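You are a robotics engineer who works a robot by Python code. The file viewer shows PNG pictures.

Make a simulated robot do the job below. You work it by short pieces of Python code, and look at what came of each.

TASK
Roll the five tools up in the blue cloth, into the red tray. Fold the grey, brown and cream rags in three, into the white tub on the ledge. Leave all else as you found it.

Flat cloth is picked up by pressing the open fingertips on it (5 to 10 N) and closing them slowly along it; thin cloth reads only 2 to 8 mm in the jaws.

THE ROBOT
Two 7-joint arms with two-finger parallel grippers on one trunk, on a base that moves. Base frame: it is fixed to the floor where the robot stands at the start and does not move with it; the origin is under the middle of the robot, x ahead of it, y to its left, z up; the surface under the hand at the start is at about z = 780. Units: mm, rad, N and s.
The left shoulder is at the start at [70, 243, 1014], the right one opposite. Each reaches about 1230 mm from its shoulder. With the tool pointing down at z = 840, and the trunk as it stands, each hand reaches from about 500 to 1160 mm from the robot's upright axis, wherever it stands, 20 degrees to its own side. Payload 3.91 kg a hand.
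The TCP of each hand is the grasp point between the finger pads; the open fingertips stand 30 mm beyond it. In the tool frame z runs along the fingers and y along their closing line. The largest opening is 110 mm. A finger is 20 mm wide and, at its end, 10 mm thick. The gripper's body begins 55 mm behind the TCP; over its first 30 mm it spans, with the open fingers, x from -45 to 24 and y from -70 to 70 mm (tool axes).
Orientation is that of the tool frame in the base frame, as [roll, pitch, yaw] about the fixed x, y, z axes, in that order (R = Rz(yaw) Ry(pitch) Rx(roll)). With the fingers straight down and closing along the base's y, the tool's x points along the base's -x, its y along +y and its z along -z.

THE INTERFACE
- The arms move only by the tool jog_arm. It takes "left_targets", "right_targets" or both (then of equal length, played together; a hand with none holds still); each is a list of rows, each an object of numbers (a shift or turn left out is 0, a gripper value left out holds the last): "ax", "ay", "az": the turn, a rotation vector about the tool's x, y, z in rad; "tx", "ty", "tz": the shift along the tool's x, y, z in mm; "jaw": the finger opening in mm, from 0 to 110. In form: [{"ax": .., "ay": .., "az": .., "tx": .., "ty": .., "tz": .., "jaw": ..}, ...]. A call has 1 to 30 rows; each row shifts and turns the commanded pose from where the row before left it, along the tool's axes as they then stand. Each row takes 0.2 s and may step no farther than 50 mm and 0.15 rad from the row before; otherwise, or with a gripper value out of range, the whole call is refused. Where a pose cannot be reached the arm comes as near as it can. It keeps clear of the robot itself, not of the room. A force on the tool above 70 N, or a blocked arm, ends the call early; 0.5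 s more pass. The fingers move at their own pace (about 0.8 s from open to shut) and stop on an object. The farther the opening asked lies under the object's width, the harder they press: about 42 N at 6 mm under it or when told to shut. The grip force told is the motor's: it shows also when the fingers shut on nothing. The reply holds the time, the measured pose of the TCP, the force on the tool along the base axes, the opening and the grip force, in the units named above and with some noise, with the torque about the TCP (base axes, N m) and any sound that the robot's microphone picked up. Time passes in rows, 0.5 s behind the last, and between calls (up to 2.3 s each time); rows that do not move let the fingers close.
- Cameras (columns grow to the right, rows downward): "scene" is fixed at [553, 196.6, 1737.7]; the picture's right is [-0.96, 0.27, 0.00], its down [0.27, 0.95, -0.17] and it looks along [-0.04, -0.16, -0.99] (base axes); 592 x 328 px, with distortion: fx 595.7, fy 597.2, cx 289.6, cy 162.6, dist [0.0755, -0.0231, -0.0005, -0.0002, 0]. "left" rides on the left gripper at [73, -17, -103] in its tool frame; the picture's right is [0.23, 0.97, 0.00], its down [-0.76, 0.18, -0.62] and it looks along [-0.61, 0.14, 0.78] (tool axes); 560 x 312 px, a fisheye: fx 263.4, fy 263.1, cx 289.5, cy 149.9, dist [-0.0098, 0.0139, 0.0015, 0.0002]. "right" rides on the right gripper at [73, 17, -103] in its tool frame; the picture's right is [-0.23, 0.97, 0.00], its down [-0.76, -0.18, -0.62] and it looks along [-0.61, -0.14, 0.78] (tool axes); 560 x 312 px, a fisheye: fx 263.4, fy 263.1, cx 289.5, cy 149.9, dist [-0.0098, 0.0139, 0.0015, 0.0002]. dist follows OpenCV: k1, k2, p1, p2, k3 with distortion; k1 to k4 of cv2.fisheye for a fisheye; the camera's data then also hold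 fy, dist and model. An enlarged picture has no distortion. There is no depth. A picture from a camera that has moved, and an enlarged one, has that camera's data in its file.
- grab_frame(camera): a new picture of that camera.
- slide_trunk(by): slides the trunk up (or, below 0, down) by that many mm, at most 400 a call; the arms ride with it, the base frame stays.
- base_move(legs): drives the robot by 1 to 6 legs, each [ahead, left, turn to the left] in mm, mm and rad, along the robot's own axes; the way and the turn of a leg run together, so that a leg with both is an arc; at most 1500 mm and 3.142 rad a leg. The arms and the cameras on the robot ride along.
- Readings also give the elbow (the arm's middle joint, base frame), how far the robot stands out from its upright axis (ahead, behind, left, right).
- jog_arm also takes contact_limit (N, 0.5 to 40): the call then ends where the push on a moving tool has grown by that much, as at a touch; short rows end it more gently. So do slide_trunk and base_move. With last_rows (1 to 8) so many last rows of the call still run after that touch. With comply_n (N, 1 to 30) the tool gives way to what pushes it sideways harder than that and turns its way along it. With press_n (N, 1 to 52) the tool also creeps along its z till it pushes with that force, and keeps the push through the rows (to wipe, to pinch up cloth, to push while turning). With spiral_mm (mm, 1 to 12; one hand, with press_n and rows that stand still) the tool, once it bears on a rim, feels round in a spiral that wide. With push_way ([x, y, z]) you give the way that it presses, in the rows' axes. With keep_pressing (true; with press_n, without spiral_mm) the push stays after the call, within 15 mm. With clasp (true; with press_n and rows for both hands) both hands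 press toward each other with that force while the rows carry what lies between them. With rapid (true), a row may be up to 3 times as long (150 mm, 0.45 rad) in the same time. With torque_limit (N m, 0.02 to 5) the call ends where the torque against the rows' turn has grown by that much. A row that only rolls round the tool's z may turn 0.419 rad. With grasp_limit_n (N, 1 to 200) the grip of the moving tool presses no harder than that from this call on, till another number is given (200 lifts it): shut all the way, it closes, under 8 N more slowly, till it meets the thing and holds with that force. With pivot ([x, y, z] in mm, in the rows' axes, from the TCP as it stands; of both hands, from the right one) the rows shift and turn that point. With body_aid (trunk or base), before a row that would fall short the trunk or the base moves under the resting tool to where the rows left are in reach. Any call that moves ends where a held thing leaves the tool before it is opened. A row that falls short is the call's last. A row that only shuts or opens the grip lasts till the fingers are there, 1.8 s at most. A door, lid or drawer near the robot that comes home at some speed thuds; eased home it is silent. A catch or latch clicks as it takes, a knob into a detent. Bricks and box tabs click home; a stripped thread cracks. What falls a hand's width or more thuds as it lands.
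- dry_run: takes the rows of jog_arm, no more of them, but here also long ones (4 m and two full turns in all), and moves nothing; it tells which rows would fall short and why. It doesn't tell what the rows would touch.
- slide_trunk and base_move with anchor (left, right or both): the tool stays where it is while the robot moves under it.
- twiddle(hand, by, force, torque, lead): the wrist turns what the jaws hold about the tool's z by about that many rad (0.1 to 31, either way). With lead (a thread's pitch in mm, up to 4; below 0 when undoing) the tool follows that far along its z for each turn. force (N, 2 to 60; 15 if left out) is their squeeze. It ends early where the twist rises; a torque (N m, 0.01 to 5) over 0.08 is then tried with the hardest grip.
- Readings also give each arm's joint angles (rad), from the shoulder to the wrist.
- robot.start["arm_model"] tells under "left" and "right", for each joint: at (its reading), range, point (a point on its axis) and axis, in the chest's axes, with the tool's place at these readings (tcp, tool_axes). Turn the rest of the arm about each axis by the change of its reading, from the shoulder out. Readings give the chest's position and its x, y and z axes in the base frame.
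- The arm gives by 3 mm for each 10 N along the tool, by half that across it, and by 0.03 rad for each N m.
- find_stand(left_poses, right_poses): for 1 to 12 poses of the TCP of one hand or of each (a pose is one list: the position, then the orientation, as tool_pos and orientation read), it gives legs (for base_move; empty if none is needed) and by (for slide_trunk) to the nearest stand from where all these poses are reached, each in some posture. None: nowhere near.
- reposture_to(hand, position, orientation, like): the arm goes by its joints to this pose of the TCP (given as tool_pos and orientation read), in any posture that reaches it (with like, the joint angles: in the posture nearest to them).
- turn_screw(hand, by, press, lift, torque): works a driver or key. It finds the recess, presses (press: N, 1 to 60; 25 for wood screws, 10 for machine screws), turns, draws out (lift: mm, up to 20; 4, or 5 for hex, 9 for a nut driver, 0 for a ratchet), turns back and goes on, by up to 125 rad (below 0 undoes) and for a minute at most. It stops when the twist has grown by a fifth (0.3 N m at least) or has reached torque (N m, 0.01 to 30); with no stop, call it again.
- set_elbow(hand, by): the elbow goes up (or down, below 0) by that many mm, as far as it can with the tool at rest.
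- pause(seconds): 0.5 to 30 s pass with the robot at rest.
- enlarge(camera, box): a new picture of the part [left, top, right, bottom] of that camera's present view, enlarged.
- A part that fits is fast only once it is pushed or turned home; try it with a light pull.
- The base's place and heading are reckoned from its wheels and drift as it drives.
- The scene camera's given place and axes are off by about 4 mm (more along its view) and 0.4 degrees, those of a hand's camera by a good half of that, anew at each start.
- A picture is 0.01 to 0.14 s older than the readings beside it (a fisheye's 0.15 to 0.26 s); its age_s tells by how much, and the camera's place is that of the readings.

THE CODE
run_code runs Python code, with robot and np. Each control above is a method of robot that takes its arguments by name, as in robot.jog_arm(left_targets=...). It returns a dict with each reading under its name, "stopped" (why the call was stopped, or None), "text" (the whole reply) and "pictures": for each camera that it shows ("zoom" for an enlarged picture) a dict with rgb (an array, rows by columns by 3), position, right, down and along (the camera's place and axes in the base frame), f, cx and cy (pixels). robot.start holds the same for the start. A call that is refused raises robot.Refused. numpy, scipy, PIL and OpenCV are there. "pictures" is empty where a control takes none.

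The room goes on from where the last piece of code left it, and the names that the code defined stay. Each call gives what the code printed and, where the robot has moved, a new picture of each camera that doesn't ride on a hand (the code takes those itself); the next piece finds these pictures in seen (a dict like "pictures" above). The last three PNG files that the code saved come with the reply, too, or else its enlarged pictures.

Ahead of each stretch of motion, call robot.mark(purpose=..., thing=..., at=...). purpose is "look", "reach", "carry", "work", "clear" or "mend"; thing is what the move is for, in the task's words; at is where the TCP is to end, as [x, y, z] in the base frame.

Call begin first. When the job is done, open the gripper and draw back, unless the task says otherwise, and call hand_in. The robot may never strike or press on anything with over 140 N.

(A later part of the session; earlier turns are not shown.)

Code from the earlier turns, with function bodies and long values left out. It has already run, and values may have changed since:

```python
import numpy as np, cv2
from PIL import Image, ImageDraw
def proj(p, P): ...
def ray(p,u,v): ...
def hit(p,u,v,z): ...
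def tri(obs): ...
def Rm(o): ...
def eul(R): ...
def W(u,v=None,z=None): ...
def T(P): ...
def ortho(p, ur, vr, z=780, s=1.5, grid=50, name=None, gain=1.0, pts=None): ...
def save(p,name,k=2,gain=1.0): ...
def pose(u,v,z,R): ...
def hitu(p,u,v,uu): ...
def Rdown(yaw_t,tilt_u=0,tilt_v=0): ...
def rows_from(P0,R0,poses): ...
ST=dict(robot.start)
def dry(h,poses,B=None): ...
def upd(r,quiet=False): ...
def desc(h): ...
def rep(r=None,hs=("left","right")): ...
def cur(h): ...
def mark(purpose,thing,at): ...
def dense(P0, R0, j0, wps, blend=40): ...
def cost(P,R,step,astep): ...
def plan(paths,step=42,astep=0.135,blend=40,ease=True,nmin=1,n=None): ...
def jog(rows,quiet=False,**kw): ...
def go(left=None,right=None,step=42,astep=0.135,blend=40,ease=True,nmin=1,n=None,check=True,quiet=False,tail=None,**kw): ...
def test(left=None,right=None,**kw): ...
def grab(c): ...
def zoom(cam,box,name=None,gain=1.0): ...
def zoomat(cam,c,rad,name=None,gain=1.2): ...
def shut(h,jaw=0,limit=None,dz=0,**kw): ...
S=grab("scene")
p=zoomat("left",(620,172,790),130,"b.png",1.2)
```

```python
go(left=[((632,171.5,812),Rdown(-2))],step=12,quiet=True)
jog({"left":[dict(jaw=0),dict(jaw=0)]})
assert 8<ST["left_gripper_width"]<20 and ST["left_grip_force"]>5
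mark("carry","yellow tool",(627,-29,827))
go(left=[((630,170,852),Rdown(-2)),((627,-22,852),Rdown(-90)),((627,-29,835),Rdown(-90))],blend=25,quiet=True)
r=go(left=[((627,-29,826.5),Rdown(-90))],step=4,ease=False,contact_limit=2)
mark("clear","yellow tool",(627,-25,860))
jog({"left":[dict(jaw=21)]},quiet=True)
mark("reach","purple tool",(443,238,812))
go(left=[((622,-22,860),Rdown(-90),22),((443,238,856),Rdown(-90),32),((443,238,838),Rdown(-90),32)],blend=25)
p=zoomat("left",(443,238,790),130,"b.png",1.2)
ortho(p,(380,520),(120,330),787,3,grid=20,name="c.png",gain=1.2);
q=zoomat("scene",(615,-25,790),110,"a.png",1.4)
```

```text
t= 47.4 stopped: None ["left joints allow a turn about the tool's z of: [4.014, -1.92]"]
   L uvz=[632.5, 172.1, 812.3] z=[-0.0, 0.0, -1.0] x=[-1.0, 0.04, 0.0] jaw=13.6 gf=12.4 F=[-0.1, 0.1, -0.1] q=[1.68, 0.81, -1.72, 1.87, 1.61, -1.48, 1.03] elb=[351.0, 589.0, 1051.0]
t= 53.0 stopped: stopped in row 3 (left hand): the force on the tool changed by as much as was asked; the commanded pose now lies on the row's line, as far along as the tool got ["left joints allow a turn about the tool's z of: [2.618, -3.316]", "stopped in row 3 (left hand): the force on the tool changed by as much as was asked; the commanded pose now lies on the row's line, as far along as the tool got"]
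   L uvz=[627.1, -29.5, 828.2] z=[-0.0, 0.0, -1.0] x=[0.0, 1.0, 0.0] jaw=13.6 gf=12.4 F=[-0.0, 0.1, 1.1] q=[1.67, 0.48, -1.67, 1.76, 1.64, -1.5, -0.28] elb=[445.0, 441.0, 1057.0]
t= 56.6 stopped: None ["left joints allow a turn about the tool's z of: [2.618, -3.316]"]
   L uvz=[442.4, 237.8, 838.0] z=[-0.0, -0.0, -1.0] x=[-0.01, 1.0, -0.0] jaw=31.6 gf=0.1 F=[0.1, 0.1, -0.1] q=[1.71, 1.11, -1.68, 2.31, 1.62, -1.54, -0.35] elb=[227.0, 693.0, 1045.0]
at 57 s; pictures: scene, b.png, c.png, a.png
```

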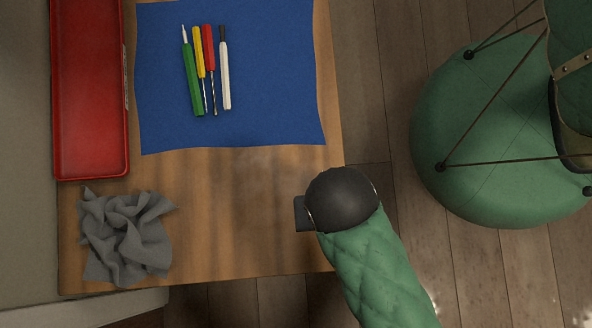

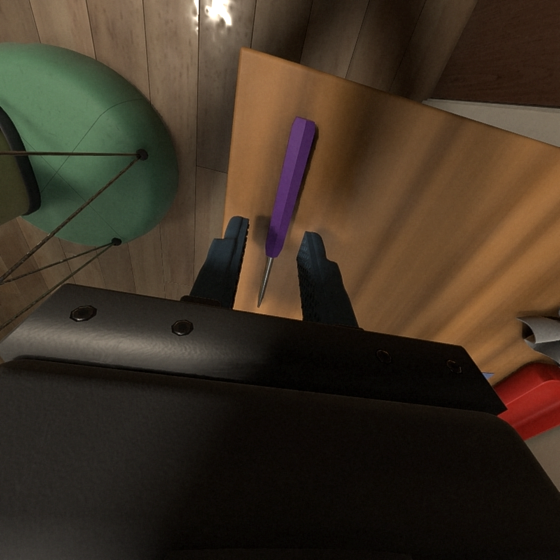

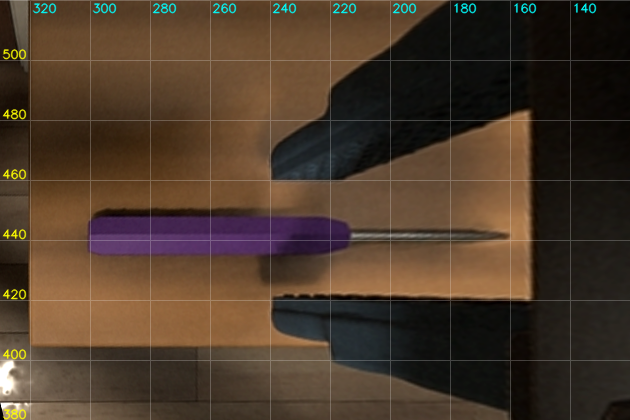

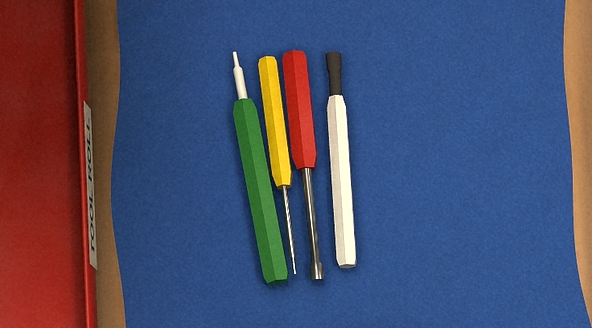

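```python
go(left=[((442,238,812),Rdown(-90))],step=12,quiet=True)
jog({"left":[dict(jaw=0),dict(jaw=0)]})
assert 8<ST["left_gripper_width"]<20 and ST["left_grip_force"]>5
mark("carry","purple tool",(617,-9,828))
go(left=[((445,235,856),Rdown(-90)),((615,-5,856),Rdown(-90)),((617,-9,838),Rdown(-90))],blend=25,quiet=True)
r=go(left=[((617,-9,828),Rdown(-90))],step=4,ease=False,contact_limit=1.5)
mark("clear","purple tool",(640,30,865))
jog({"left":[dict(jaw=21)]},quiet=True)
go(left=[((617,-9,855),Rdown(-90),24),((660,50,862),Rdown(-60),36)],blend=15)
p=zoomat("left",(620,-25,790),130,"b.png",1.2)
ortho(p,(520,760),(-180,140),789,3,grid=20,name="c.png",gain=1.2);
```

```text
t= 59.9 stopped: None ["left joints allow a turn about the tool's z of: [2.618, -3.316]"]
   L uvz=[442.2, 237.5, 812.4] z=[-0.0, 0.0, -1.0] x=[0.01, 1.0, 0.0] jaw=13.6 gf=12.4 F=[0.2, 0.4, 1.6] q=[1.67, 1.1, -1.69, 2.32, 1.57, -1.52, -0.35] elb=[230.0, 693.0, 1034.0]
t= 64.4 stopped: stopped in row 3 (left hand): the force on the tool changed by as much as was asked; the commanded pose now lies on the row's line, as far along as the tool got ["left joints allow a turn about the tool's z of: [2.618, -3.316]", "stopped in row 3 (left hand): the force on the tool changed by as much as was asked; the commanded pose now lies on the row's line, as far along as the tool got"]
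   L uvz=[616.9, -9.9, 828.8] z=[-0.0, 0.0, -1.0] x=[0.01, 1.0, 0.0] jaw=13.6 gf=12.3 F=[0.1, 0.0, 1.4] q=[1.67, 0.52, -1.66, 1.81, 1.63, -1.51, -0.28] elb=[436.0, 460.0, 1055.0]
t= 66.7 stopped: None ["left joints allow a turn about the tool's z of: [2.967, -3.142]"]
   L uvz=[659.3, 51.0, 862.8] z=[0.0, -0.0, -1.0] x=[-0.5, 0.87, -0.0] jaw=35.6 gf=0.0 F=[0.0, -0.1, -0.2] q=[1.7, 0.6, -1.66, 1.74, 1.67, -1.54, 0.11] elb=[417.0, 495.0, 1071.0]
at 67 s; pictures: scene, b.png, c.png
```

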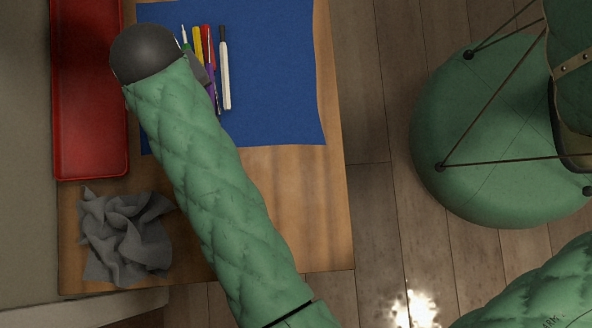

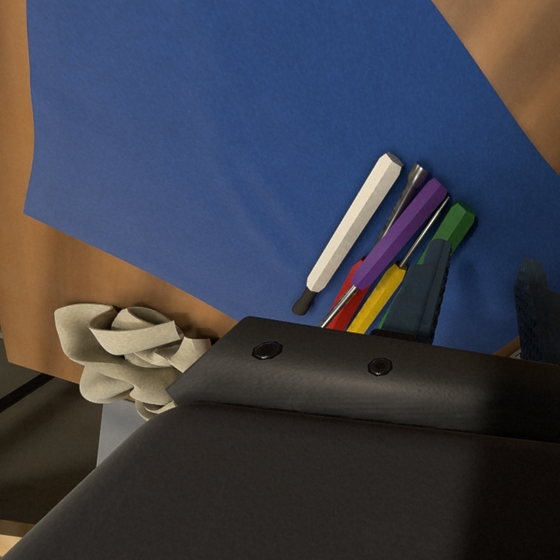

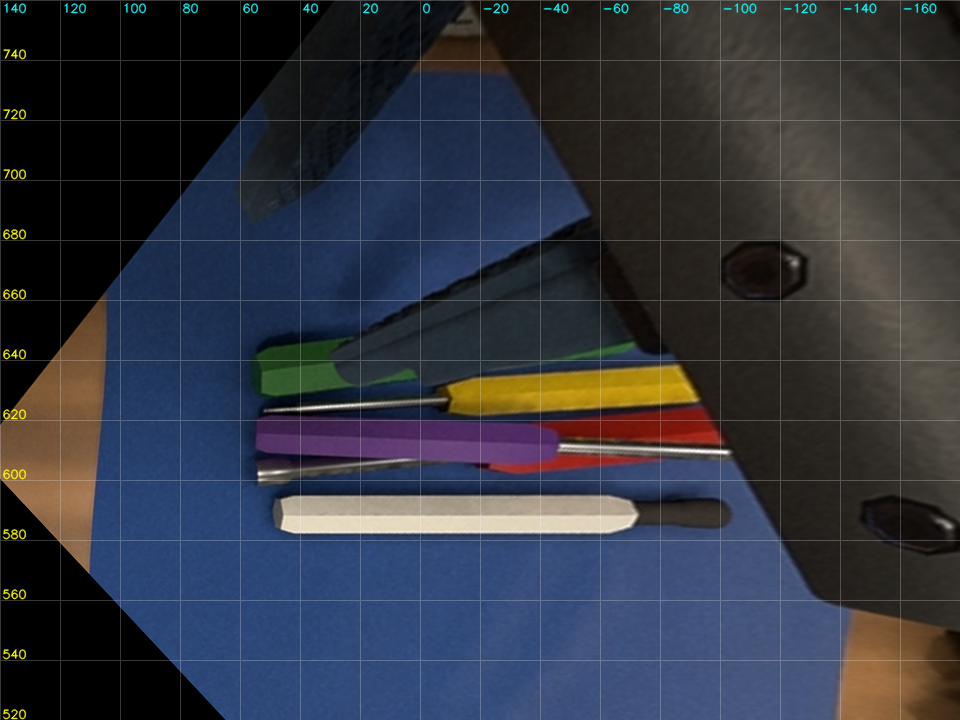

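```python
mark("reach","blue cloth",(711,62,812))
Lp=[((711,62,850),Rdown(-90),32),((711,62,824),Rdown(-90),32)]
Rp=[((520,-135,866),Rdown(-55),50),((700,-104,850),Rdown(-90),32),((711,-102,824),Rdown(-90),32)]
print(test(left=Lp,right=Rp))
go(left=Lp,right=Rp,blend=40)
p=zoomat("left",(711,62,790),130,"a.png",1.2)
q=zoomat("right",(711,-102,790),130,"b.png",1.2)
a=ortho(p,(620,800),(-20,140),781,3,grid=20,gain=1.3); b=ortho(q,(620,800),(-180,-20),781,3,grid=20,gain=1.3)
Image.fromarray(np.hstack([a,b])).save("c.png")
```

```text
every row is in reach
t= 70.6 stopped: None ["left joints allow a turn about the tool's z of: [2.443, -3.491]", "right joints allow a turn about the tool's z of: [3.491, -2.443]"]
   L uvz=[711.4, 61.6, 823.8] z=[0.01, 0.0, -1.0] x=[-0.0, 1.0, 0.0] jaw=32.4 gf=0.1 F=[0.0, 0.0, -0.1] q=[1.65, 0.56, -1.66, 1.62, 1.62, -1.51, -0.5] elb=[427.0, 481.0, 1047.0]
   R uvz=[710.0, -100.6, 826.0] z=[0.0, -0.0, -1.0] x=[-0.01, 1.0, -0.0] jaw=33.6 gf=0.2 F=[0.2, 0.1, 0.2] q=[1.69, 0.55, -1.71, 1.61, -1.49, 1.49, -0.53] elb=[414.0, -511.0, 1062.0]
at 71 s; pictures: scene, a.png, b.png, c.png
```

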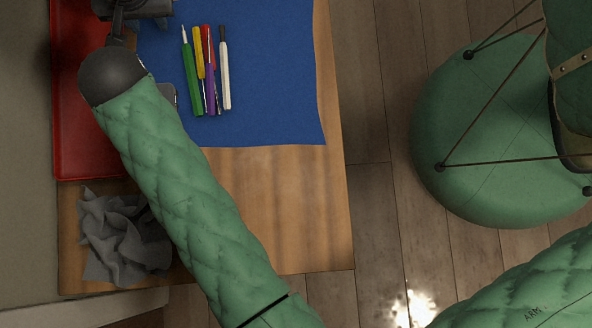

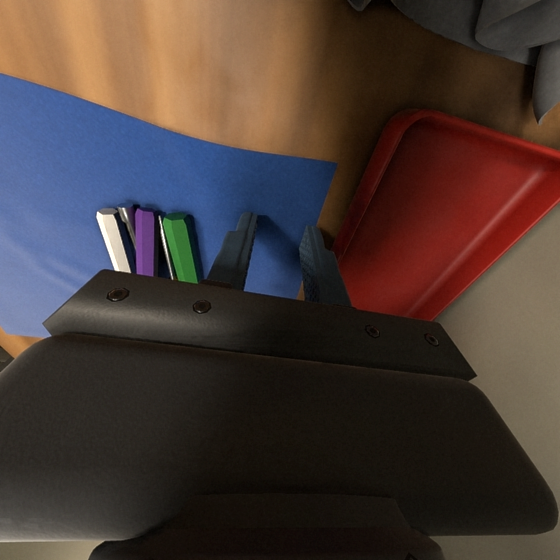

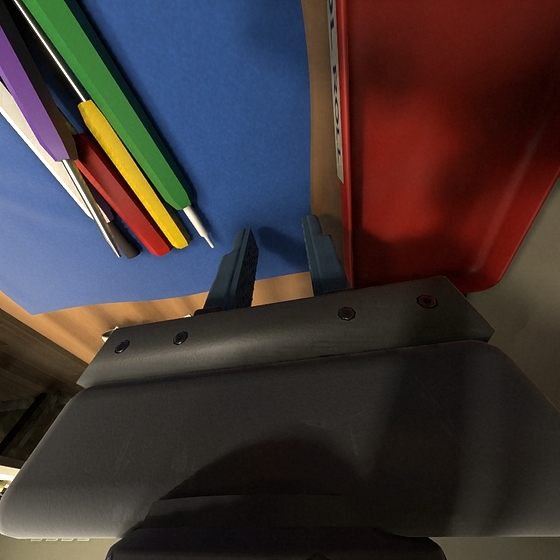

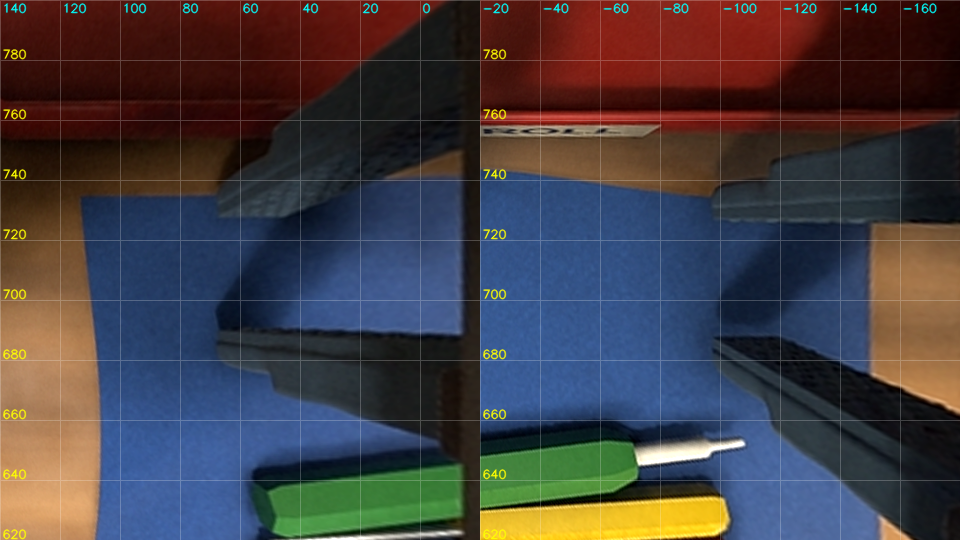

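```python
go(left=[((711,62,813),Rdown(-90))],right=[((711,-102,813),Rdown(-90))],step=8,quiet=True)
def pinch(hs,j0,press=7,dj=4,limit=200,shift=None):
    js=list(np.arange(j0-dj,11.9,-dj))+[0,0]
    rows={h:[dict() for _ in range(3)]+[dict(jaw=float(j)) for j in js] for h in hs}
    return jog(rows,press_n=press,grasp_limit_n=limit)
r=pinch(["left","right"],32)
p=zoomat("left",(711,62,790),100,"a.png",1.4)
q=zoomat("right",(711,-102,790),100,"b.png",1.4)
```

```text
t= 83.9 stopped: None ["left joints allow a turn about the tool's z of: [2.443, -3.491]", "right joints allow a turn about the tool's z of: [3.491, -2.443]"]
   L uvz=[710.4, 61.3, 811.4] z=[-0.0, -0.0, -1.0] x=[0.0, 1.0, -0.0] jaw=1.6 gf=41.7 F=[-0.6, -0.5, 6.6] q=[1.63, 0.56, -1.66, 1.62, 1.61, -1.51, -0.5] elb=[428.0, 480.0, 1036.0]
   R uvz=[711.7, -102.3, 811.7] z=[-0.0, 0.01, -1.0] x=[0.0, 1.0, 0.01] jaw=2.0 gf=10.6 F=[-0.9, -0.2, 7.6] q=[1.66, 0.55, -1.7, 1.6, -1.49, 1.48, -0.54] elb=[415.0, -512.0, 1051.0]
at 84 s; pictures: scene, a.png, b.png
```

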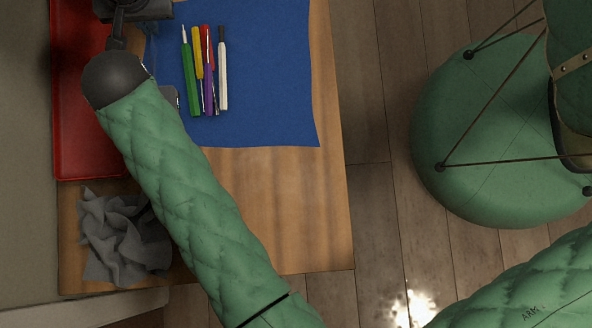

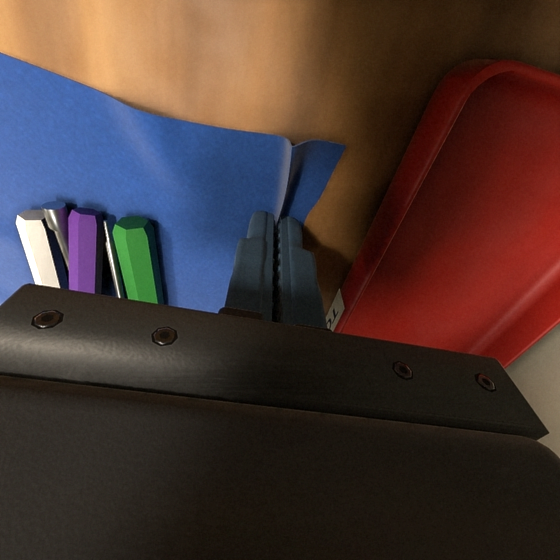

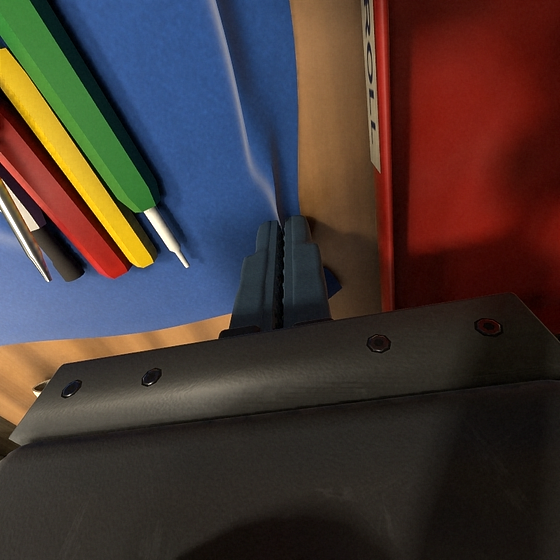

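```python
def tip(u,v,z,R,j=None,d=30):
    p=np.array([u,v,z],float)-d*T(R[:,2]); return (tuple(p),R,j)
arc=[(700,818,-8),(662,836,-20),(622,830,-30),(592,819,-35)]
mark("work","blue cloth",tip(592,62,819,Rdown(-90,0,-35))[0])
go(left=[tip(u,62,z,Rdown(-90,0,t)) for u,z,t in arc],right=[tip(u,-102,z,Rdown(-90,0,t)) for u,z,t in arc],step=16,astep=0.08,blend=20)
save(zoom("left",[0,0,200,312]),"a.png",1.6,1.4)
save(zoom("right",[0,0,200,312]),"b.png",1.6,1.4)
q=zoomat("scene",(615,-25,790),130,"c.png",1.4)
```

```text
t= 87.0 stopped: None ["left joints allow a turn about the tool's z of: [3.316, -3.665]", "right joints allow a turn about the tool's z of: [3.665, -3.316]"]
   L uvz=[575.6, 62.3, 840.5] z=[0.57, -0.0, -0.82] x=[0.0, 1.0, -0.0] jaw=1.6 gf=41.7 F=[0.2, -0.6, -0.4] q=[1.7, 0.72, -1.73, 2.21, 0.98, -1.42, 0.0] elb=[380.0, 554.0, 1059.0]
   R uvz=[574.2, -102.0, 840.8] z=[0.57, -0.0, -0.82] x=[0.0, 1.0, -0.0] jaw=2.0 gf=10.9 F=[-0.0, 1.1, 0.3] q=[1.74, 0.71, -1.78, 2.2, -2.15, 1.38, -0.01] elb=[363.0, -588.0, 1077.0]
at 87 s; pictures: scene, a.png, b.png, c.png
```

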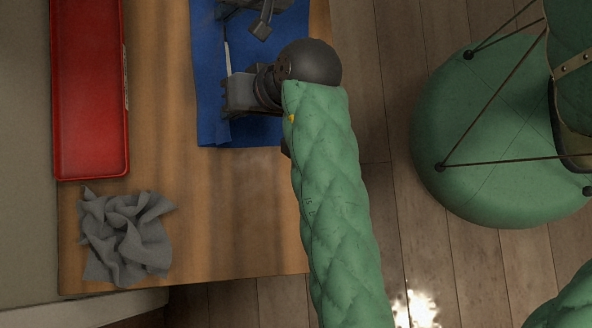

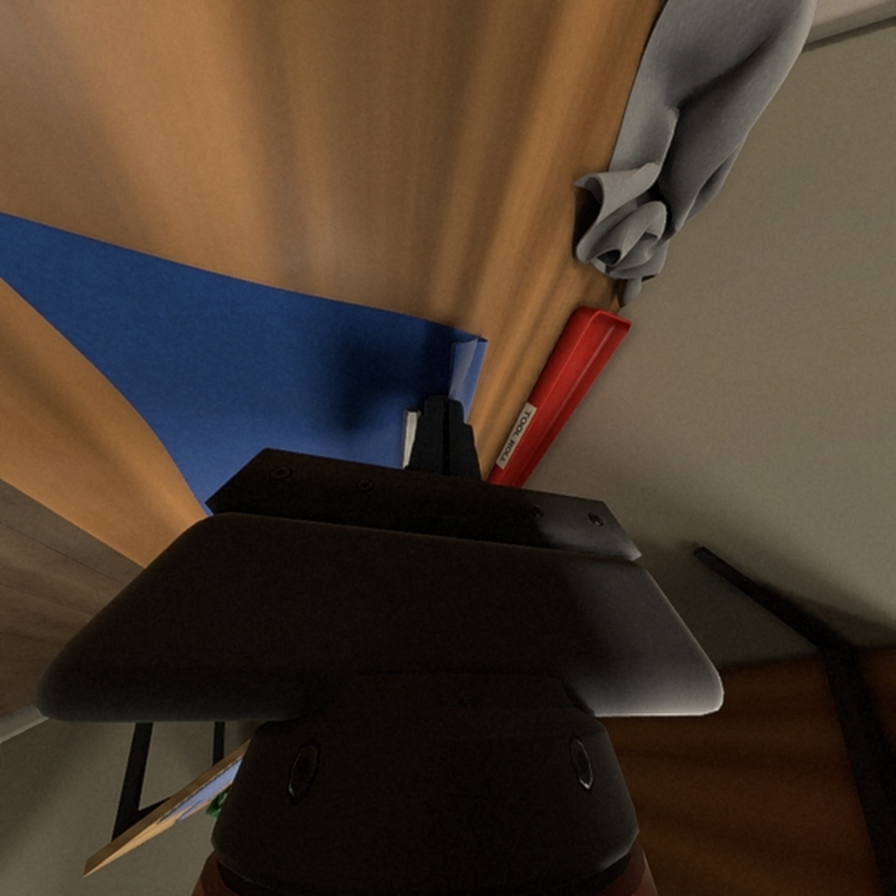

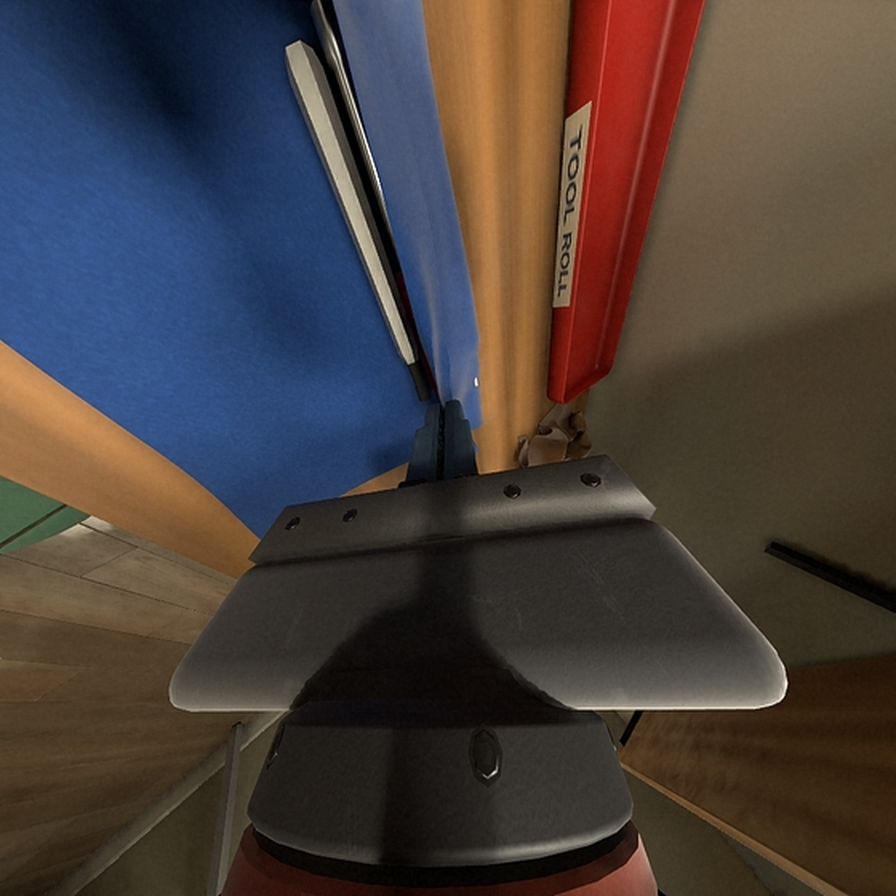

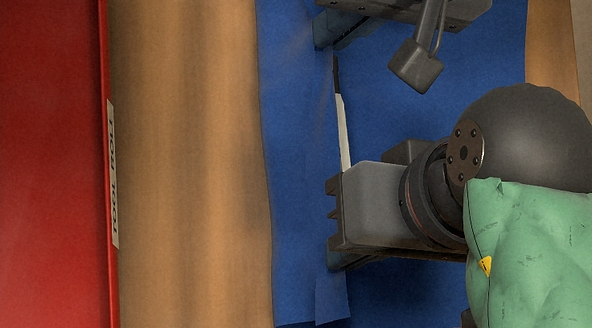

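```python
arc=[(578,810,-33),(562,797,-28)]
go(left=[tip(u,62,z,Rdown(-90,0,t)) for u,z,t in arc],right=[tip(u,-102,z,Rdown(-90,0,t)) for u,z,t in arc],step=8,astep=0.08,blend=10,tail=[dict(jaw=0)])
save(zoom("right",[150,0,410,170]),"b.png",1.6,1.4)
p=zoomat("left",(590,80,790),70,"a.png",1.8)
q=zoomat("scene",(600,-25,790),130); ortho(q,(420,700),(-160,130),790,3,grid=20,name="c.png",gain=1.6);
```

```text
t= 89.0 stopped: None ["left joints allow a turn about the tool's z of: [3.316, -3.491]", "right joints allow a turn about the tool's z of: [3.491, -3.316]"]
   L uvz=[547.5, 61.2, 824.0] z=[0.47, 0.0, -0.88] x=[-0.01, 1.0, -0.0] jaw=1.6 gf=41.7 F=[0.2, -0.3, -0.1] q=[1.68, 0.72, -1.72, 2.22, 1.09, -1.45, 0.0] elb=[381.0, 553.0, 1052.0]
   R uvz=[547.9, -101.5, 823.2] z=[0.47, -0.0, -0.88] x=[0.0, 1.0, -0.0] jaw=2.0 gf=10.2 F=[0.4, 0.7, 0.3] q=[1.73, 0.71, -1.78, 2.22, -2.05, 1.39, -0.01] elb=[363.0, -589.0, 1072.0]
at 89 s; pictures: scene, b.png, a.png, c.png
```

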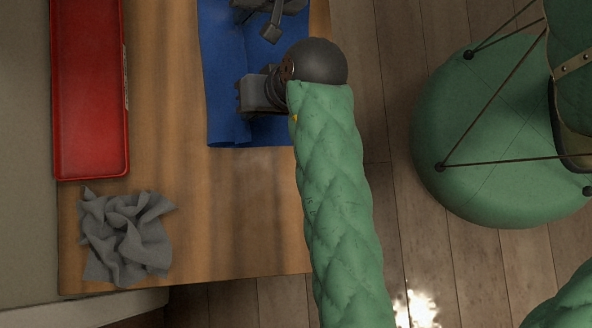

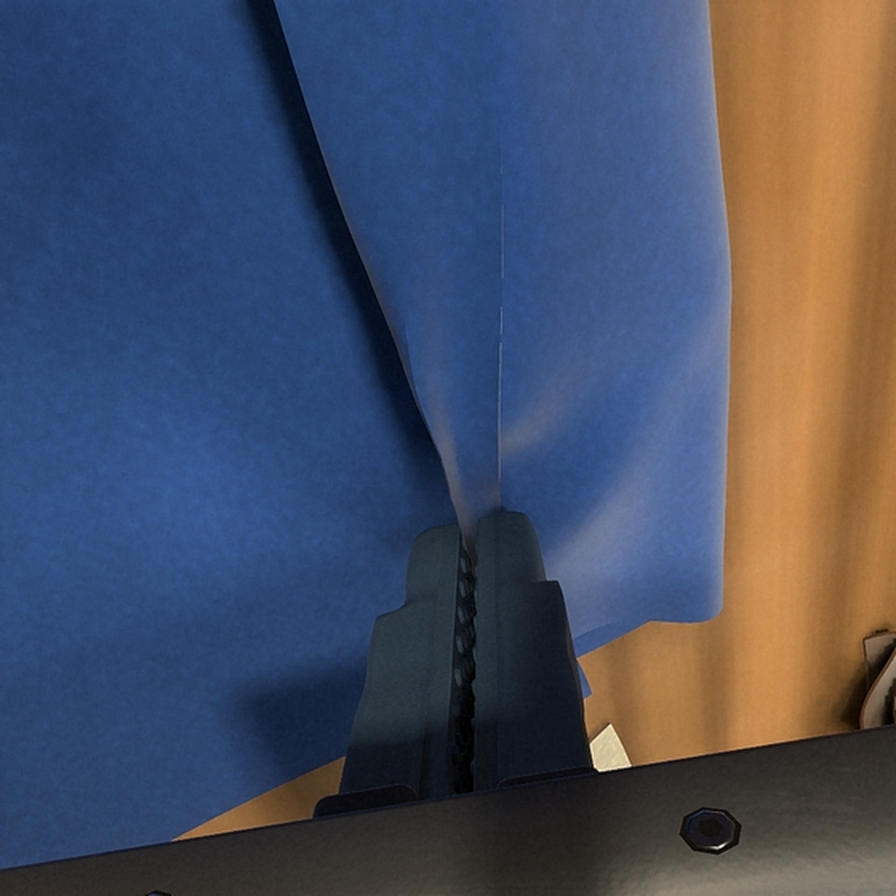

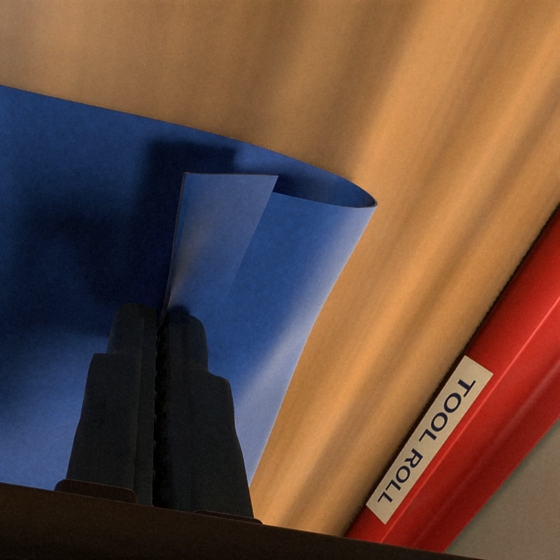

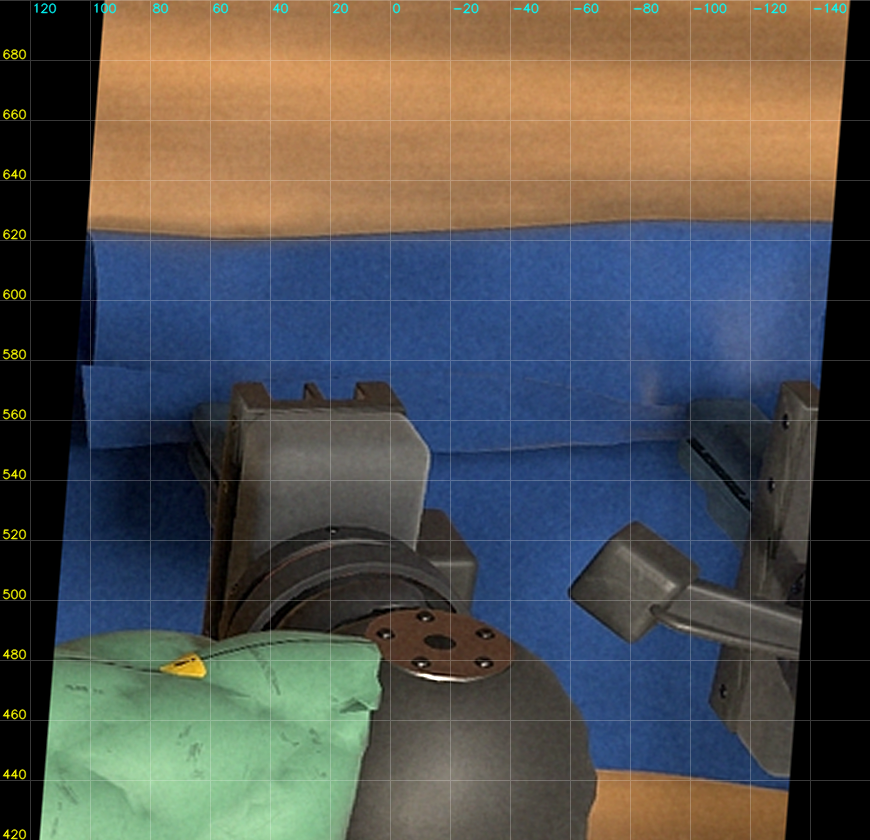

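```python
mark("clear","blue cloth",(540,62,860))
jog({"left":[dict(jaw=16)],"right":[dict(jaw=16)]},quiet=True)
mark("reach","blue cloth with the tools",(590,-22,850))
go(left=[tip(540,62,825,Rdown(-90,0,-26),24),tip(560,30,838,Rdown(-90,0,-12),70),tip(588,-10,830,Rdown(-90,0,0),96)],
   right=[tip(540,-104,828,Rdown(-90,0,-26),24),((520,-190,885),Rdown(-55,0,-10),36),((530,-275,900),Rdown(0),40)],blend=20,step=30)
save(zoom("right",[0,0,200,312]),"b.png",1.6,1.4)
p=zoom("left",[0,0,200,312]); save(p,"a.png",1.6,1.4)
ortho(p,(420,700),(-160,130),790,3,grid=20,name="c.png",gain=1.6);
```

```text
t= 94.0 stopped: None ["left joints allow a turn about the tool's z of: [2.618, -3.142]", "right joints allow a turn about the tool's z of: [5.061, -0.873]"]
   L uvz=[588.1, -9.6, 859.4] z=[-0.0, 0.0, -1.0] x=[0.01, 1.0, 0.0] jaw=94.6 gf=0.0 F=[0.0, -0.1, -0.2] q=[1.68, 0.55, -1.61, 1.88, 1.65, -1.55, -0.23] elb=[431.0, 471.0, 1060.0]
   R uvz=[530.7, -275.6, 900.4] z=[-0.0, 0.0, -1.0] x=[-1.0, 0.0, 0.0] jaw=40.6 gf=0.0 F=[-0.0, 0.7, 0.2] q=[1.84, 1.0, -1.72, 2.09, -1.41, 1.56, -2.08] elb=[247.0, -693.0, 1093.0]
at 94 s; pictures: scene, b.png, a.png, c.png
```

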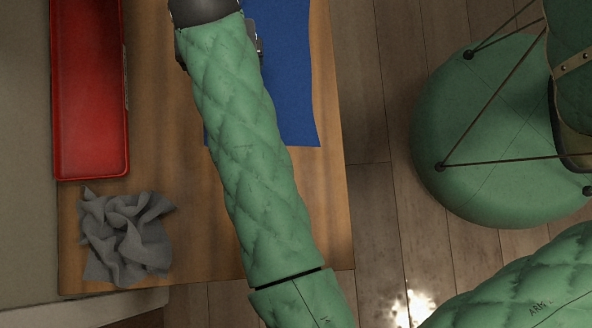

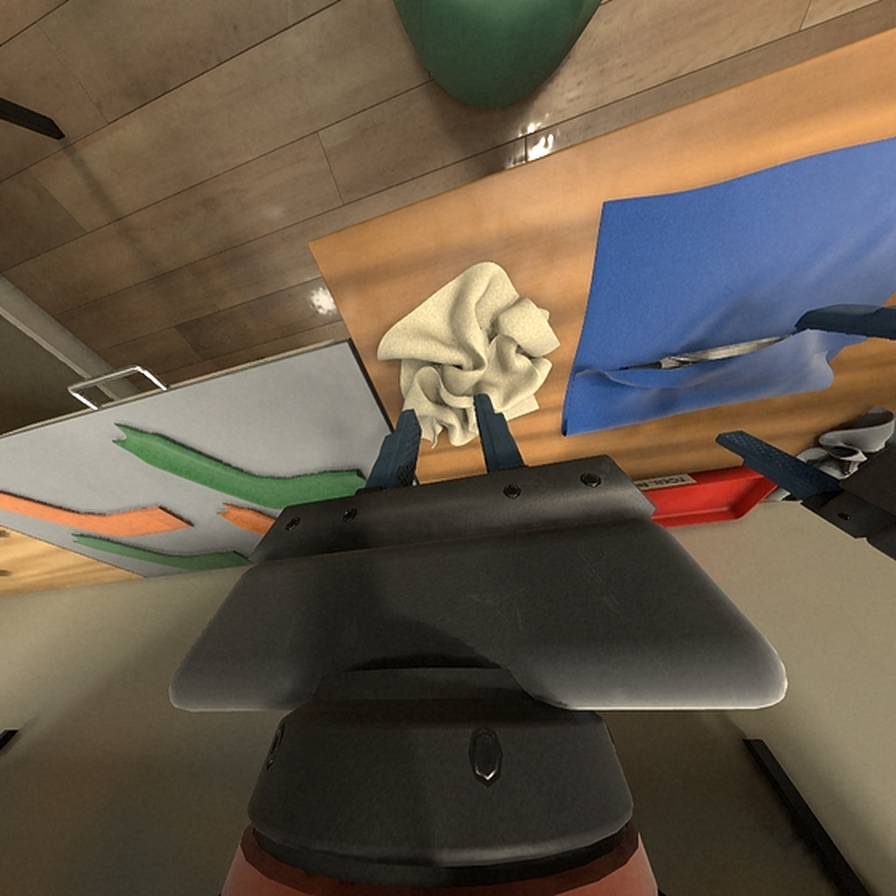

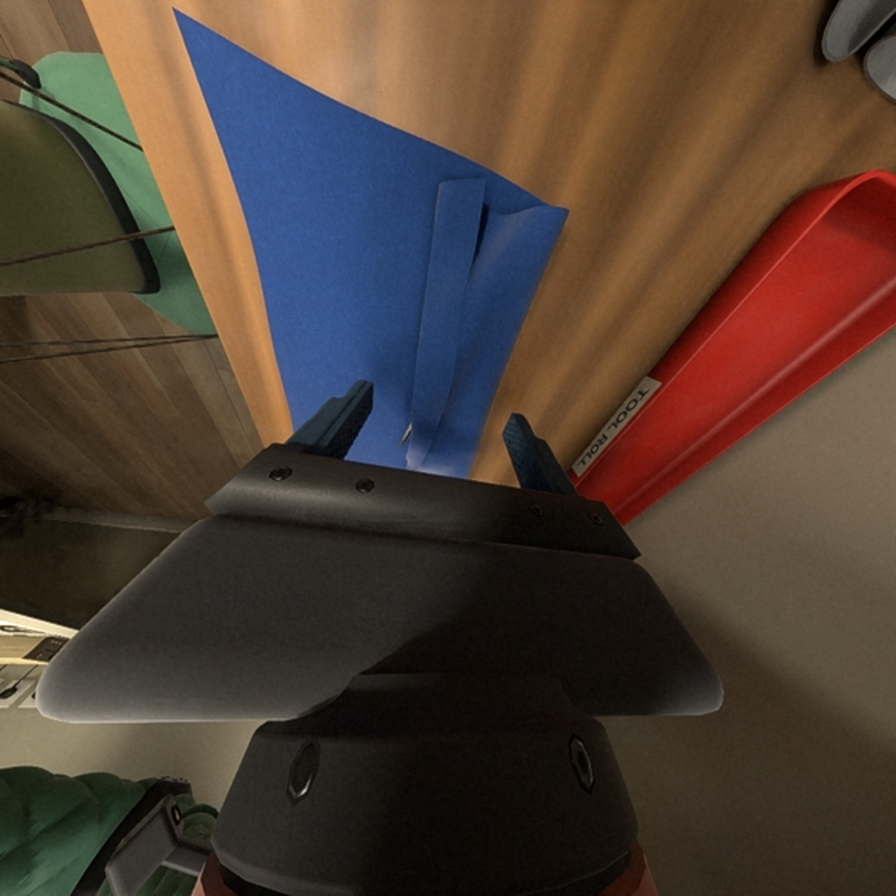

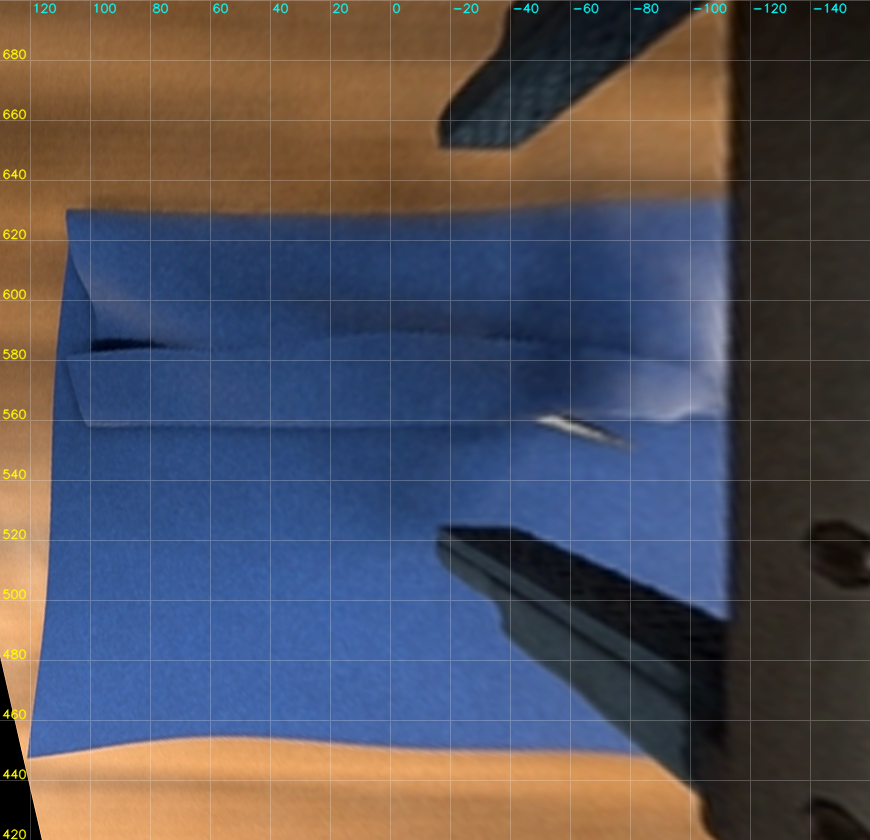

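```python
p=zoom("right",[400,50,560,190],"a.png",1.5)
q=zoom("left",[220,20,380,190],"b.png",1.6)
ortho(p,(500,680),(-170,130),790,3,grid=20,name="c.png",gain=1.6);
print(T(p["position"]))
```

```text
[ 459.02386804 -258.87197331 1002.8       ]
at 94 s; pictures: a.png, b.png, c.png
```

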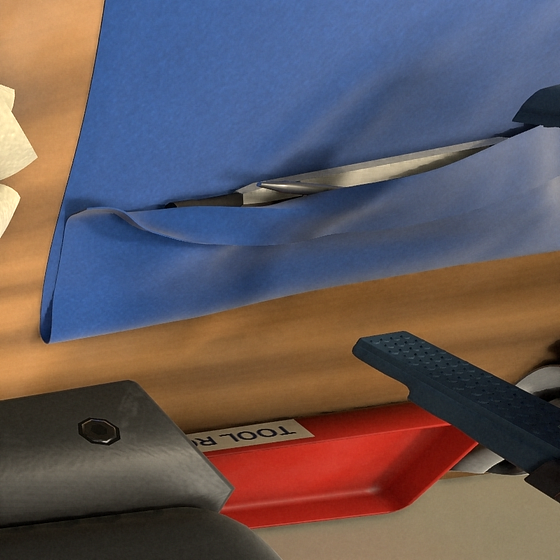

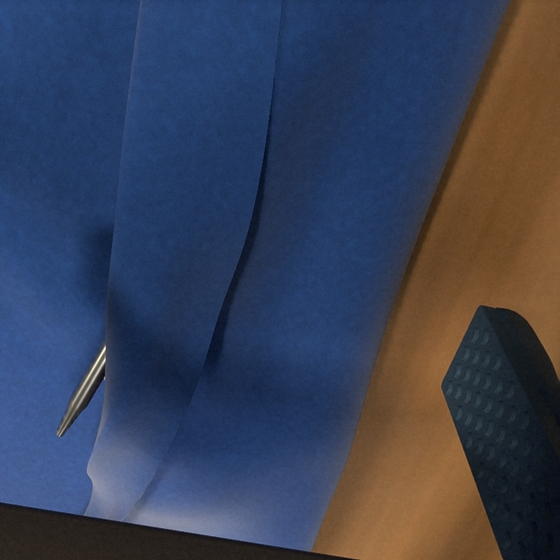

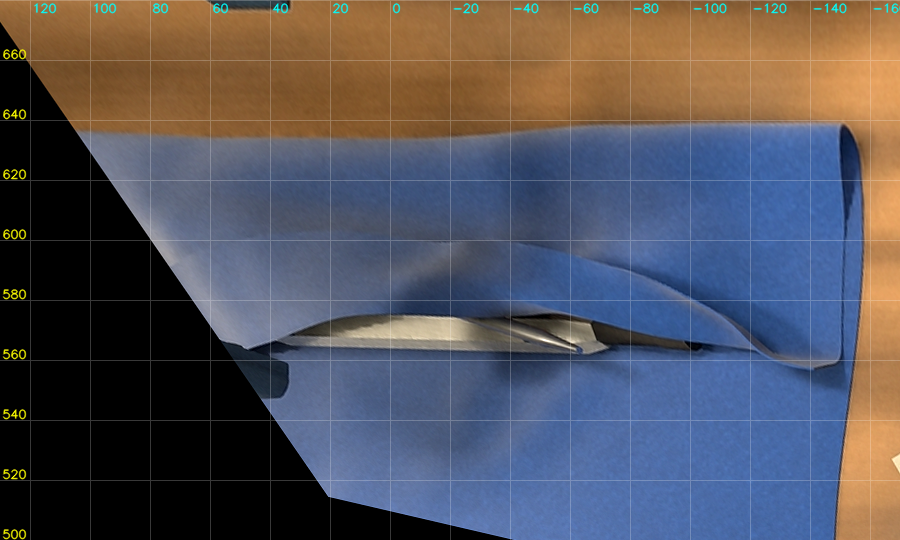

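```python
mark("work","blue cloth",(597,-20,814))
go(left=[tip(633,-18,816,Rdown(-90),100)],step=20,quiet=True)
r=go(left=[tip(633,-18,794,Rdown(-90))],step=3,ease=False,contact_limit=1.2)
p=zoom("right",[400,50,560,190],"a.png",1.5)
q=zoom("left",[160,20,380,190],"b.png",1.6)
```

```text
t= 97.0 stopped: stopped in row 5 (left hand): the force on the tool changed by as much as was asked; the commanded pose now lies on the row's line, as far along as the tool got ["left joints allow a turn about the tool's z of: [2.618, -3.316]", "stopped in row 5 (left hand): the force on the tool changed by as much as was asked; the commanded pose now lies on the row's line, as far along as the tool got"]
   L uvz=[633.6, -18.1, 837.4] z=[-0.0, 0.0, -1.0] x=[-0.0, 1.0, 0.0] jaw=98.6 gf=0.1 F=[-0.2, -0.1, 0.0] q=[1.65, 0.5, -1.62, 1.76, 1.63, -1.54, -0.3] elb=[441.0, 450.0, 1048.0]
at 97 s; pictures: scene, a.png, b.png
```

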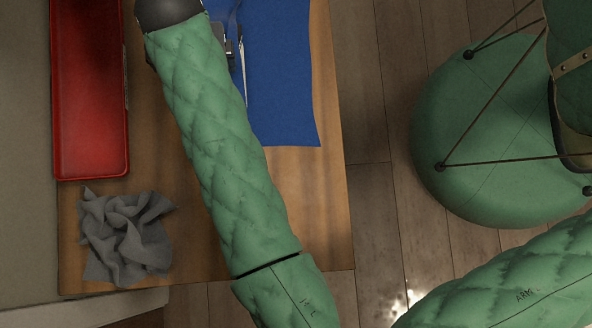

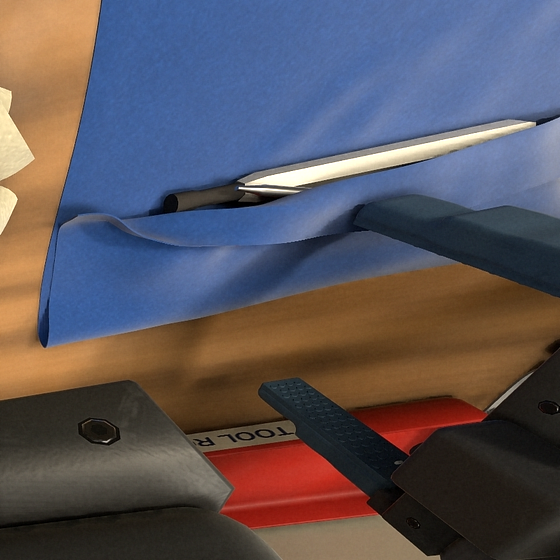

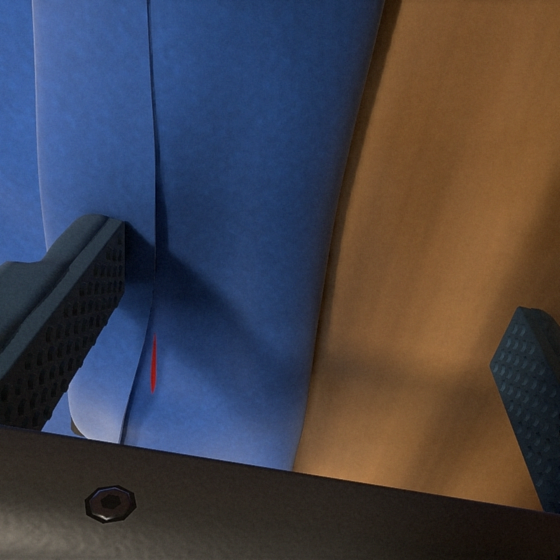

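```python
go(left=[tip(626,-18,805,Rdown(-90)),tip(612,-18,801,Rdown(-90)),tip(602,-18,792,Rdown(-90)),tip(594,-18,785,Rdown(-90))],step=5,blend=6,ease=False,contact_limit=8)
p=zoom("right",[400,50,560,190],"a.png",1.5)
q=zoom("left",[0,0,200,312]); save(q,"b.png",1.6,1.5)
ortho(q,(480,680),(-160,130),790,3,grid=20,name="c.png",gain=1.6);
```

```text
t= 99.3 stopped: None ["left joints allow a turn about the tool's z of: [2.618, -3.142]"]
   L uvz=[593.1, -18.4, 814.5] z=[0.0, 0.0, -1.0] x=[0.0, 1.0, 0.0] jaw=98.6 gf=0.0 F=[0.1, 0.0, -0.1] q=[1.62, 0.52, -1.63, 1.86, 1.59, -1.52, -0.22] elb=[437.0, 462.0, 1035.0]
at 99 s; pictures: scene, a.png, b.png, c.png
```

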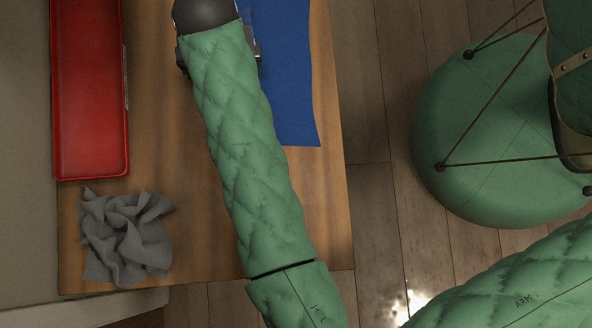

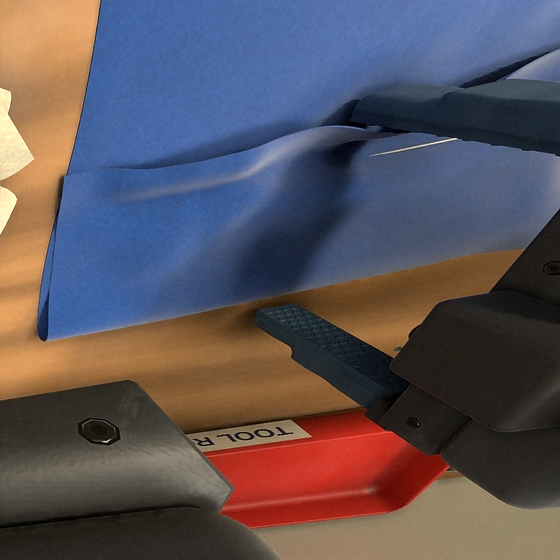

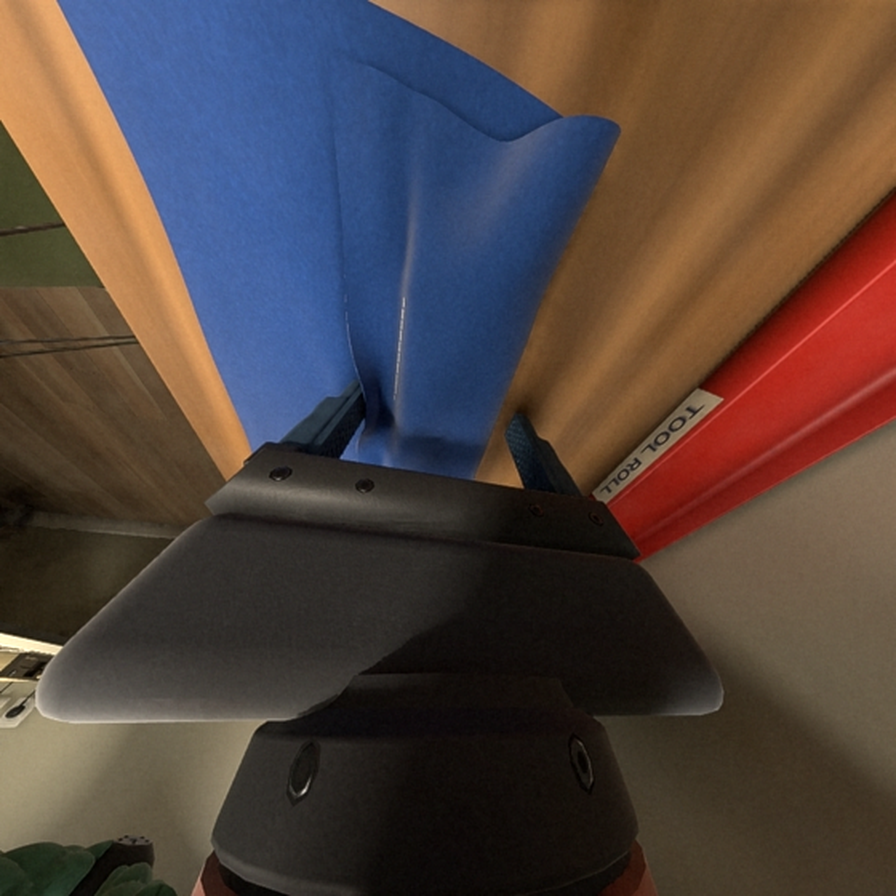

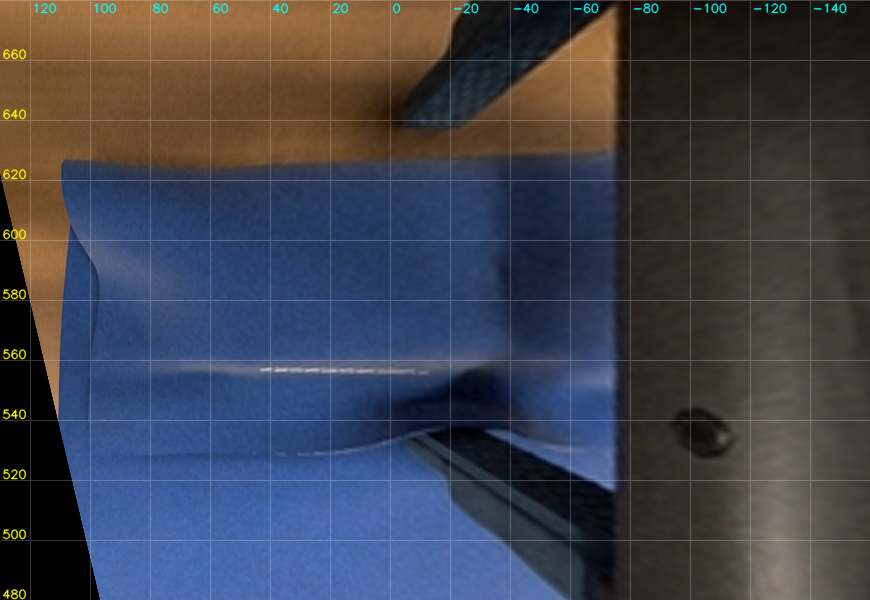

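```python
rows={"left":[dict(jaw=90,tz=1,ty=-1),dict(jaw=80),dict(jaw=70),dict(jaw=0),dict(jaw=0)]}
print(T(cur("left")[1][:,1]))
jog(rows,grasp_limit_n=14)
p=zoom("right",[400,50,560,190],"a.png",1.5)
q=zoom("left",[0,0,200,312]); save(q,"b.png",1.6,1.5)
```

```text
[ 0.99999084 -0.00232662  0.00359264]
t= 103.9 stopped: None ["left joints allow a turn about the tool's z of: [2.618, -3.142]"]
   L uvz=[592.8, -18.2, 814.0] z=[0.0, 0.0, -1.0] x=[0.0, 1.0, 0.0] jaw=43.2 gf=11.3 F=[0.6, 0.3, 1.5] q=[1.64, 0.52, -1.65, 1.86, 1.6, -1.51, -0.22] elb=[437.0, 462.0, 1038.0]
at 104 s; pictures: scene, a.png, b.png
```

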